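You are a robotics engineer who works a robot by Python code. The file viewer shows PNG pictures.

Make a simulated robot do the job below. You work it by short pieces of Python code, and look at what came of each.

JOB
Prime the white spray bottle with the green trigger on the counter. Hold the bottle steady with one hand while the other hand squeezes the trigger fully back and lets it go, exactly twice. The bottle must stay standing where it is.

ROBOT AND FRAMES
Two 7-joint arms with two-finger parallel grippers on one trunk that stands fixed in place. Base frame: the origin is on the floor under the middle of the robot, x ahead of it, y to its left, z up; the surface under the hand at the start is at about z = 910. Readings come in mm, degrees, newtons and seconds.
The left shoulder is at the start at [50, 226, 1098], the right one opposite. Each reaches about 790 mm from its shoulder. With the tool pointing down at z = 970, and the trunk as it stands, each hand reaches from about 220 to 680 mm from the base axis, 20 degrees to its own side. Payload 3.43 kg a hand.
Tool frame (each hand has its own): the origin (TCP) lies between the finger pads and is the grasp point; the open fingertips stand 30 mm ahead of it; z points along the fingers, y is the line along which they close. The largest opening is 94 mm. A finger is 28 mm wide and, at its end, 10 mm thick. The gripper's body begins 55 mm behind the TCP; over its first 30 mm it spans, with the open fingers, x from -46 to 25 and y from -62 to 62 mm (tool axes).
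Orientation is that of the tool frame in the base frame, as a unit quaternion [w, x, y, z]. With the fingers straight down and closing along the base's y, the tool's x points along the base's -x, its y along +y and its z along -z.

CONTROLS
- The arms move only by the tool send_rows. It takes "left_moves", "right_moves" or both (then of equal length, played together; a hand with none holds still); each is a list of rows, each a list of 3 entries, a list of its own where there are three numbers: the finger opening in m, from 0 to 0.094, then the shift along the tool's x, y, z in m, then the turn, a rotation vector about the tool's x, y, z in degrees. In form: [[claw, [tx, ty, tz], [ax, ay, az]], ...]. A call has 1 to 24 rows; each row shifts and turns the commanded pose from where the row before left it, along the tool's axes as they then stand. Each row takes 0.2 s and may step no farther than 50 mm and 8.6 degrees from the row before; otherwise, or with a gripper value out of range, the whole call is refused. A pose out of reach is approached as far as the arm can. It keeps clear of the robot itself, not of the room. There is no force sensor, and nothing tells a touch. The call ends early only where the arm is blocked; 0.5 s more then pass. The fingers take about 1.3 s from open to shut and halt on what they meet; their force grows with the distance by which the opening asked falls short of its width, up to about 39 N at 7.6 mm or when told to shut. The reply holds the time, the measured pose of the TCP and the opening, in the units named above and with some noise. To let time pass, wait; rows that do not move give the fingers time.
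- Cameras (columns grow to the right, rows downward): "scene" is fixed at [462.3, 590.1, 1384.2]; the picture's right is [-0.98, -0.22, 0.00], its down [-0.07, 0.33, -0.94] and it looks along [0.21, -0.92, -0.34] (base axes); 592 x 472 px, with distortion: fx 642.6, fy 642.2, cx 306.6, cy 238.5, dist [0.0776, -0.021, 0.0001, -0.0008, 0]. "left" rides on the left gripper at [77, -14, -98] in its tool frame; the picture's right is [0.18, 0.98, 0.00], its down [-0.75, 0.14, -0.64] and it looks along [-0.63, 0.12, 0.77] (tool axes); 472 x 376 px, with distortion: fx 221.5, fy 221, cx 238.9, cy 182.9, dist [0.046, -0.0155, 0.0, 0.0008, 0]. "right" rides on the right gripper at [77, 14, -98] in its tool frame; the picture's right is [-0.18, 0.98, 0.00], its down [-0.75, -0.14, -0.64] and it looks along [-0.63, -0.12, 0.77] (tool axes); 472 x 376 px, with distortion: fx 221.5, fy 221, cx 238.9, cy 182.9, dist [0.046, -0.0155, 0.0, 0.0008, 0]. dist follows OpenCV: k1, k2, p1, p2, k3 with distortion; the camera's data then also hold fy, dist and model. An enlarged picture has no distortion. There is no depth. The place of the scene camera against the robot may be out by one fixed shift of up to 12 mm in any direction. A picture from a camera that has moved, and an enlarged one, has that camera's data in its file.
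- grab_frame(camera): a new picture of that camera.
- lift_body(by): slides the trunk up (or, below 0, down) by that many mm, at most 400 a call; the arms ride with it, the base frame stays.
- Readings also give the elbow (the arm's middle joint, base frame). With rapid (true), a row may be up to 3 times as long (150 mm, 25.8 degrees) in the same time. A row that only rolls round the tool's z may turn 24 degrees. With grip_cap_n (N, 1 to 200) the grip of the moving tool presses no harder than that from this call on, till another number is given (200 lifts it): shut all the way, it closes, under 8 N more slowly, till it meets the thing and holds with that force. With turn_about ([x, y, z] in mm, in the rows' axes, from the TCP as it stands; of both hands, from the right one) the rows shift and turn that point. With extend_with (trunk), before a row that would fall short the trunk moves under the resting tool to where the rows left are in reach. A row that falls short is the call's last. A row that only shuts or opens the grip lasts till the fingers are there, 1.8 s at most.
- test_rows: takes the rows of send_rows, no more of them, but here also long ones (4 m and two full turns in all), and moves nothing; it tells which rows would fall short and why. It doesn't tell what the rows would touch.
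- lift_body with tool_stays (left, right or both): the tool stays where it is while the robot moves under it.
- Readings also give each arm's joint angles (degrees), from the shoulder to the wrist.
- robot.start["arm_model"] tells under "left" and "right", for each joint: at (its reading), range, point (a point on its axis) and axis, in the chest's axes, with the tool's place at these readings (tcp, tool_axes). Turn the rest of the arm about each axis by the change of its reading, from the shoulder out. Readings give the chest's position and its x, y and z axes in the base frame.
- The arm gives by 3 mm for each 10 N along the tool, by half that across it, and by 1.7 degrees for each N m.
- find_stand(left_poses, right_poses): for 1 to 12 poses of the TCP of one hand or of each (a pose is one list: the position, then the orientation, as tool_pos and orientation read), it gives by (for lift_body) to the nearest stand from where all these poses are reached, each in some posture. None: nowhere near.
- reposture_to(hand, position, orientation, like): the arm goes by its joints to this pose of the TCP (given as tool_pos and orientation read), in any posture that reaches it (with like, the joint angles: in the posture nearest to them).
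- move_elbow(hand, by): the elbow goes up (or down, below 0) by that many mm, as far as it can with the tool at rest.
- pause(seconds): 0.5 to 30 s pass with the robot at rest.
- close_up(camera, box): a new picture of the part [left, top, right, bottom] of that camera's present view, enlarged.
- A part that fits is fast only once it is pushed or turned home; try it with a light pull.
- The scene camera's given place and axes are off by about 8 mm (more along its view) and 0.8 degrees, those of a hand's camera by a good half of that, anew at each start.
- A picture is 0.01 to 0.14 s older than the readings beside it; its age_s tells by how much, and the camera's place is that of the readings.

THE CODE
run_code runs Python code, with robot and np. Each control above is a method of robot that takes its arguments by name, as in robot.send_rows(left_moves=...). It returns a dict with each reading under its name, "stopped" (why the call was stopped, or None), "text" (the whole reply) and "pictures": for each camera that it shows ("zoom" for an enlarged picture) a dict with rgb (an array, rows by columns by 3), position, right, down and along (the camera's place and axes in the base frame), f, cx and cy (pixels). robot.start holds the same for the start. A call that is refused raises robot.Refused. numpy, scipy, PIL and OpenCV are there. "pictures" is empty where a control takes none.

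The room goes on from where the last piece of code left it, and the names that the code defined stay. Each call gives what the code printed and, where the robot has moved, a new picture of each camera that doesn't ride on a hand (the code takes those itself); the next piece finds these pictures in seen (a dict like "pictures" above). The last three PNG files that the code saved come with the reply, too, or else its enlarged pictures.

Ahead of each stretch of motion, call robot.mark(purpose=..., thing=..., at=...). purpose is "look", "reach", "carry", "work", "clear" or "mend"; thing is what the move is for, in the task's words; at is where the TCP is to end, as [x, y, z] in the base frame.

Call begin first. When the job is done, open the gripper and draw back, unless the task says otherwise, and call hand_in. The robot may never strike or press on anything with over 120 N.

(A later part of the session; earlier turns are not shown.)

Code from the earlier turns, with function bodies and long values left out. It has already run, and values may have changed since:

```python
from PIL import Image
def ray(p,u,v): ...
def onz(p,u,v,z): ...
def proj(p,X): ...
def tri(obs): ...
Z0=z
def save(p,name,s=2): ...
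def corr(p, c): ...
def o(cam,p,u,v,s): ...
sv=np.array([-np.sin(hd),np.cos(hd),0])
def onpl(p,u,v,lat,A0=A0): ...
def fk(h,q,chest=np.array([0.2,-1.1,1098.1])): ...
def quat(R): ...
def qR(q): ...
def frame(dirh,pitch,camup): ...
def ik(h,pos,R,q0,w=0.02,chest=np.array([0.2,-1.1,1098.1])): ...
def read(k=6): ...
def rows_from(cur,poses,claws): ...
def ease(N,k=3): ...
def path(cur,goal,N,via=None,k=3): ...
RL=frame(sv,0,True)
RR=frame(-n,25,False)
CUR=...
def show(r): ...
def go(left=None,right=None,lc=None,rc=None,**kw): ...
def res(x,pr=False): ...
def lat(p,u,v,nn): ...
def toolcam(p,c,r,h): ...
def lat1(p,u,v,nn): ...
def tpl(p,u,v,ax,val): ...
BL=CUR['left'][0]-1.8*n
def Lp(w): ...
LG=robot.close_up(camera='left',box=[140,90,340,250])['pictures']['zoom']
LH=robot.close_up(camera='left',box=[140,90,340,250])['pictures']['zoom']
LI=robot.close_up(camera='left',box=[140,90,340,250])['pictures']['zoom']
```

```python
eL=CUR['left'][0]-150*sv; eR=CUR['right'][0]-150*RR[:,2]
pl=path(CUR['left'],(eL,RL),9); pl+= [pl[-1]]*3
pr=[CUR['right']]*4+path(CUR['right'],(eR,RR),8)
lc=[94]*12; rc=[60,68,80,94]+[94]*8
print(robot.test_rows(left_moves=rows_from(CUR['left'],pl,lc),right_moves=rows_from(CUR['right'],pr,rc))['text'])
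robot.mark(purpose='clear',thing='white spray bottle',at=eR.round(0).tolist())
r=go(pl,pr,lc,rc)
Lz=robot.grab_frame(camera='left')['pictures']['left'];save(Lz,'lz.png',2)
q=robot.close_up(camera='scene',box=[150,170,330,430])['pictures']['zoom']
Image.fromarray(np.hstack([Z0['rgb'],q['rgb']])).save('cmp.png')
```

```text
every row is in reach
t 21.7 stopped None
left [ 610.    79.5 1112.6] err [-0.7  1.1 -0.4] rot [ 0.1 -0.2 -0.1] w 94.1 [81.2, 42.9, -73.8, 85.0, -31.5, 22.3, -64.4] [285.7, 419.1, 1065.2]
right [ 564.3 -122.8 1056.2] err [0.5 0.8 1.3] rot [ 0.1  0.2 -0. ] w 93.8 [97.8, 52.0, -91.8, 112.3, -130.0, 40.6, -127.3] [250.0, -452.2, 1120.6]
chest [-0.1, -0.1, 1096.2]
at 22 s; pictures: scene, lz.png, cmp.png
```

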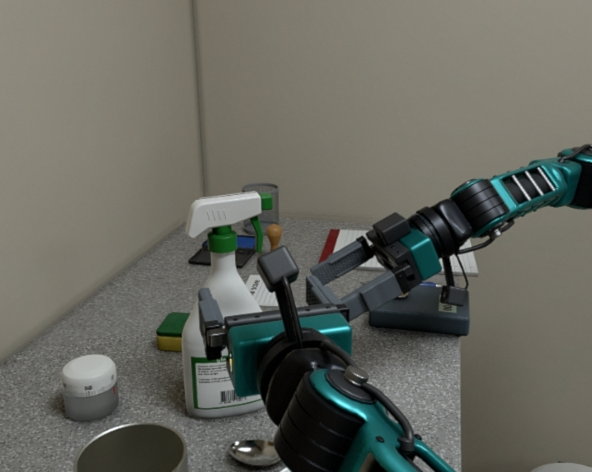

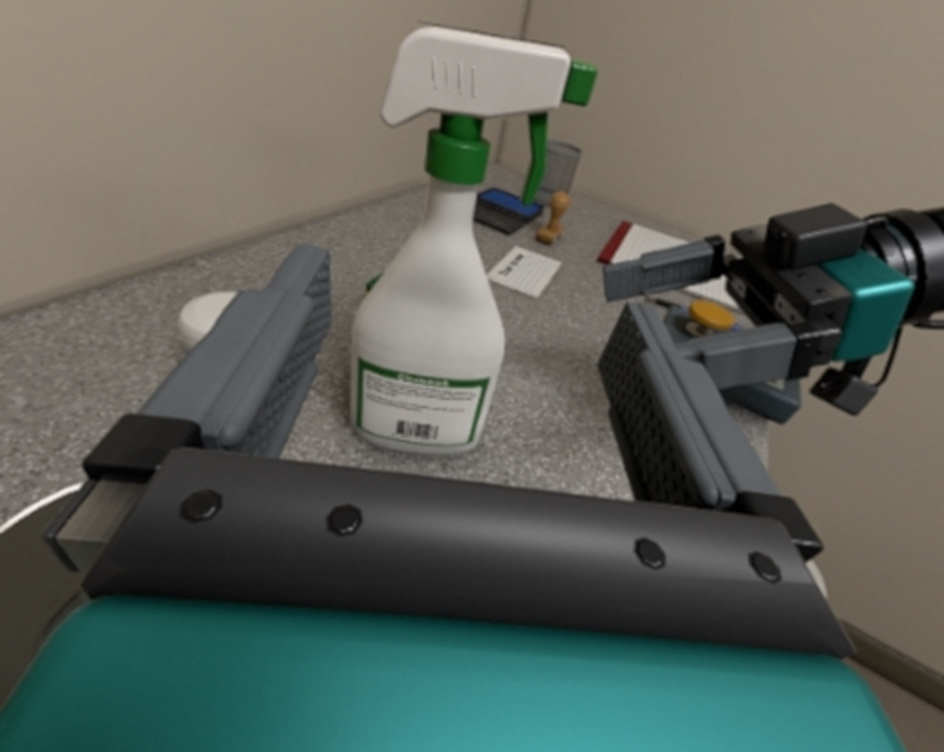

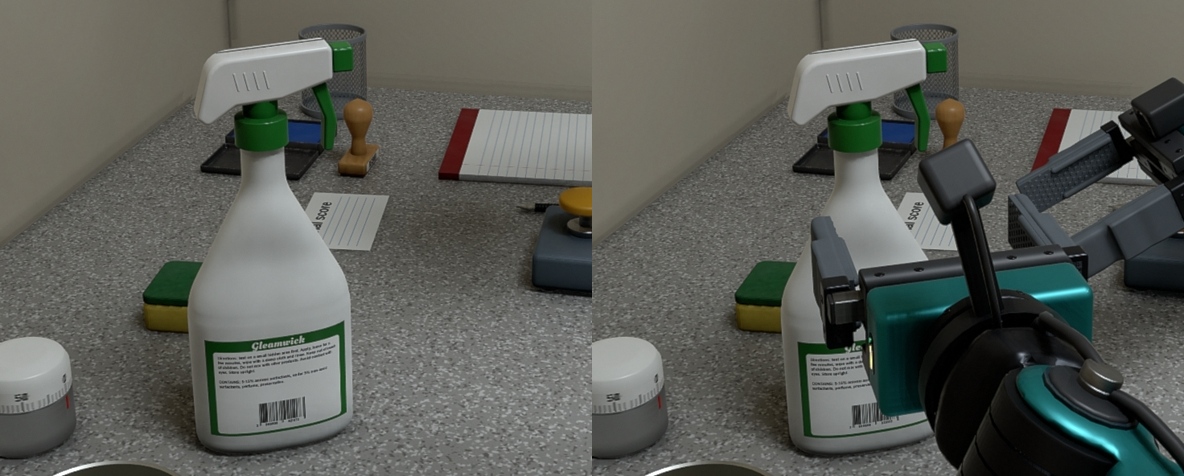

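Request:
hand_in()

```text
Handed in.
```

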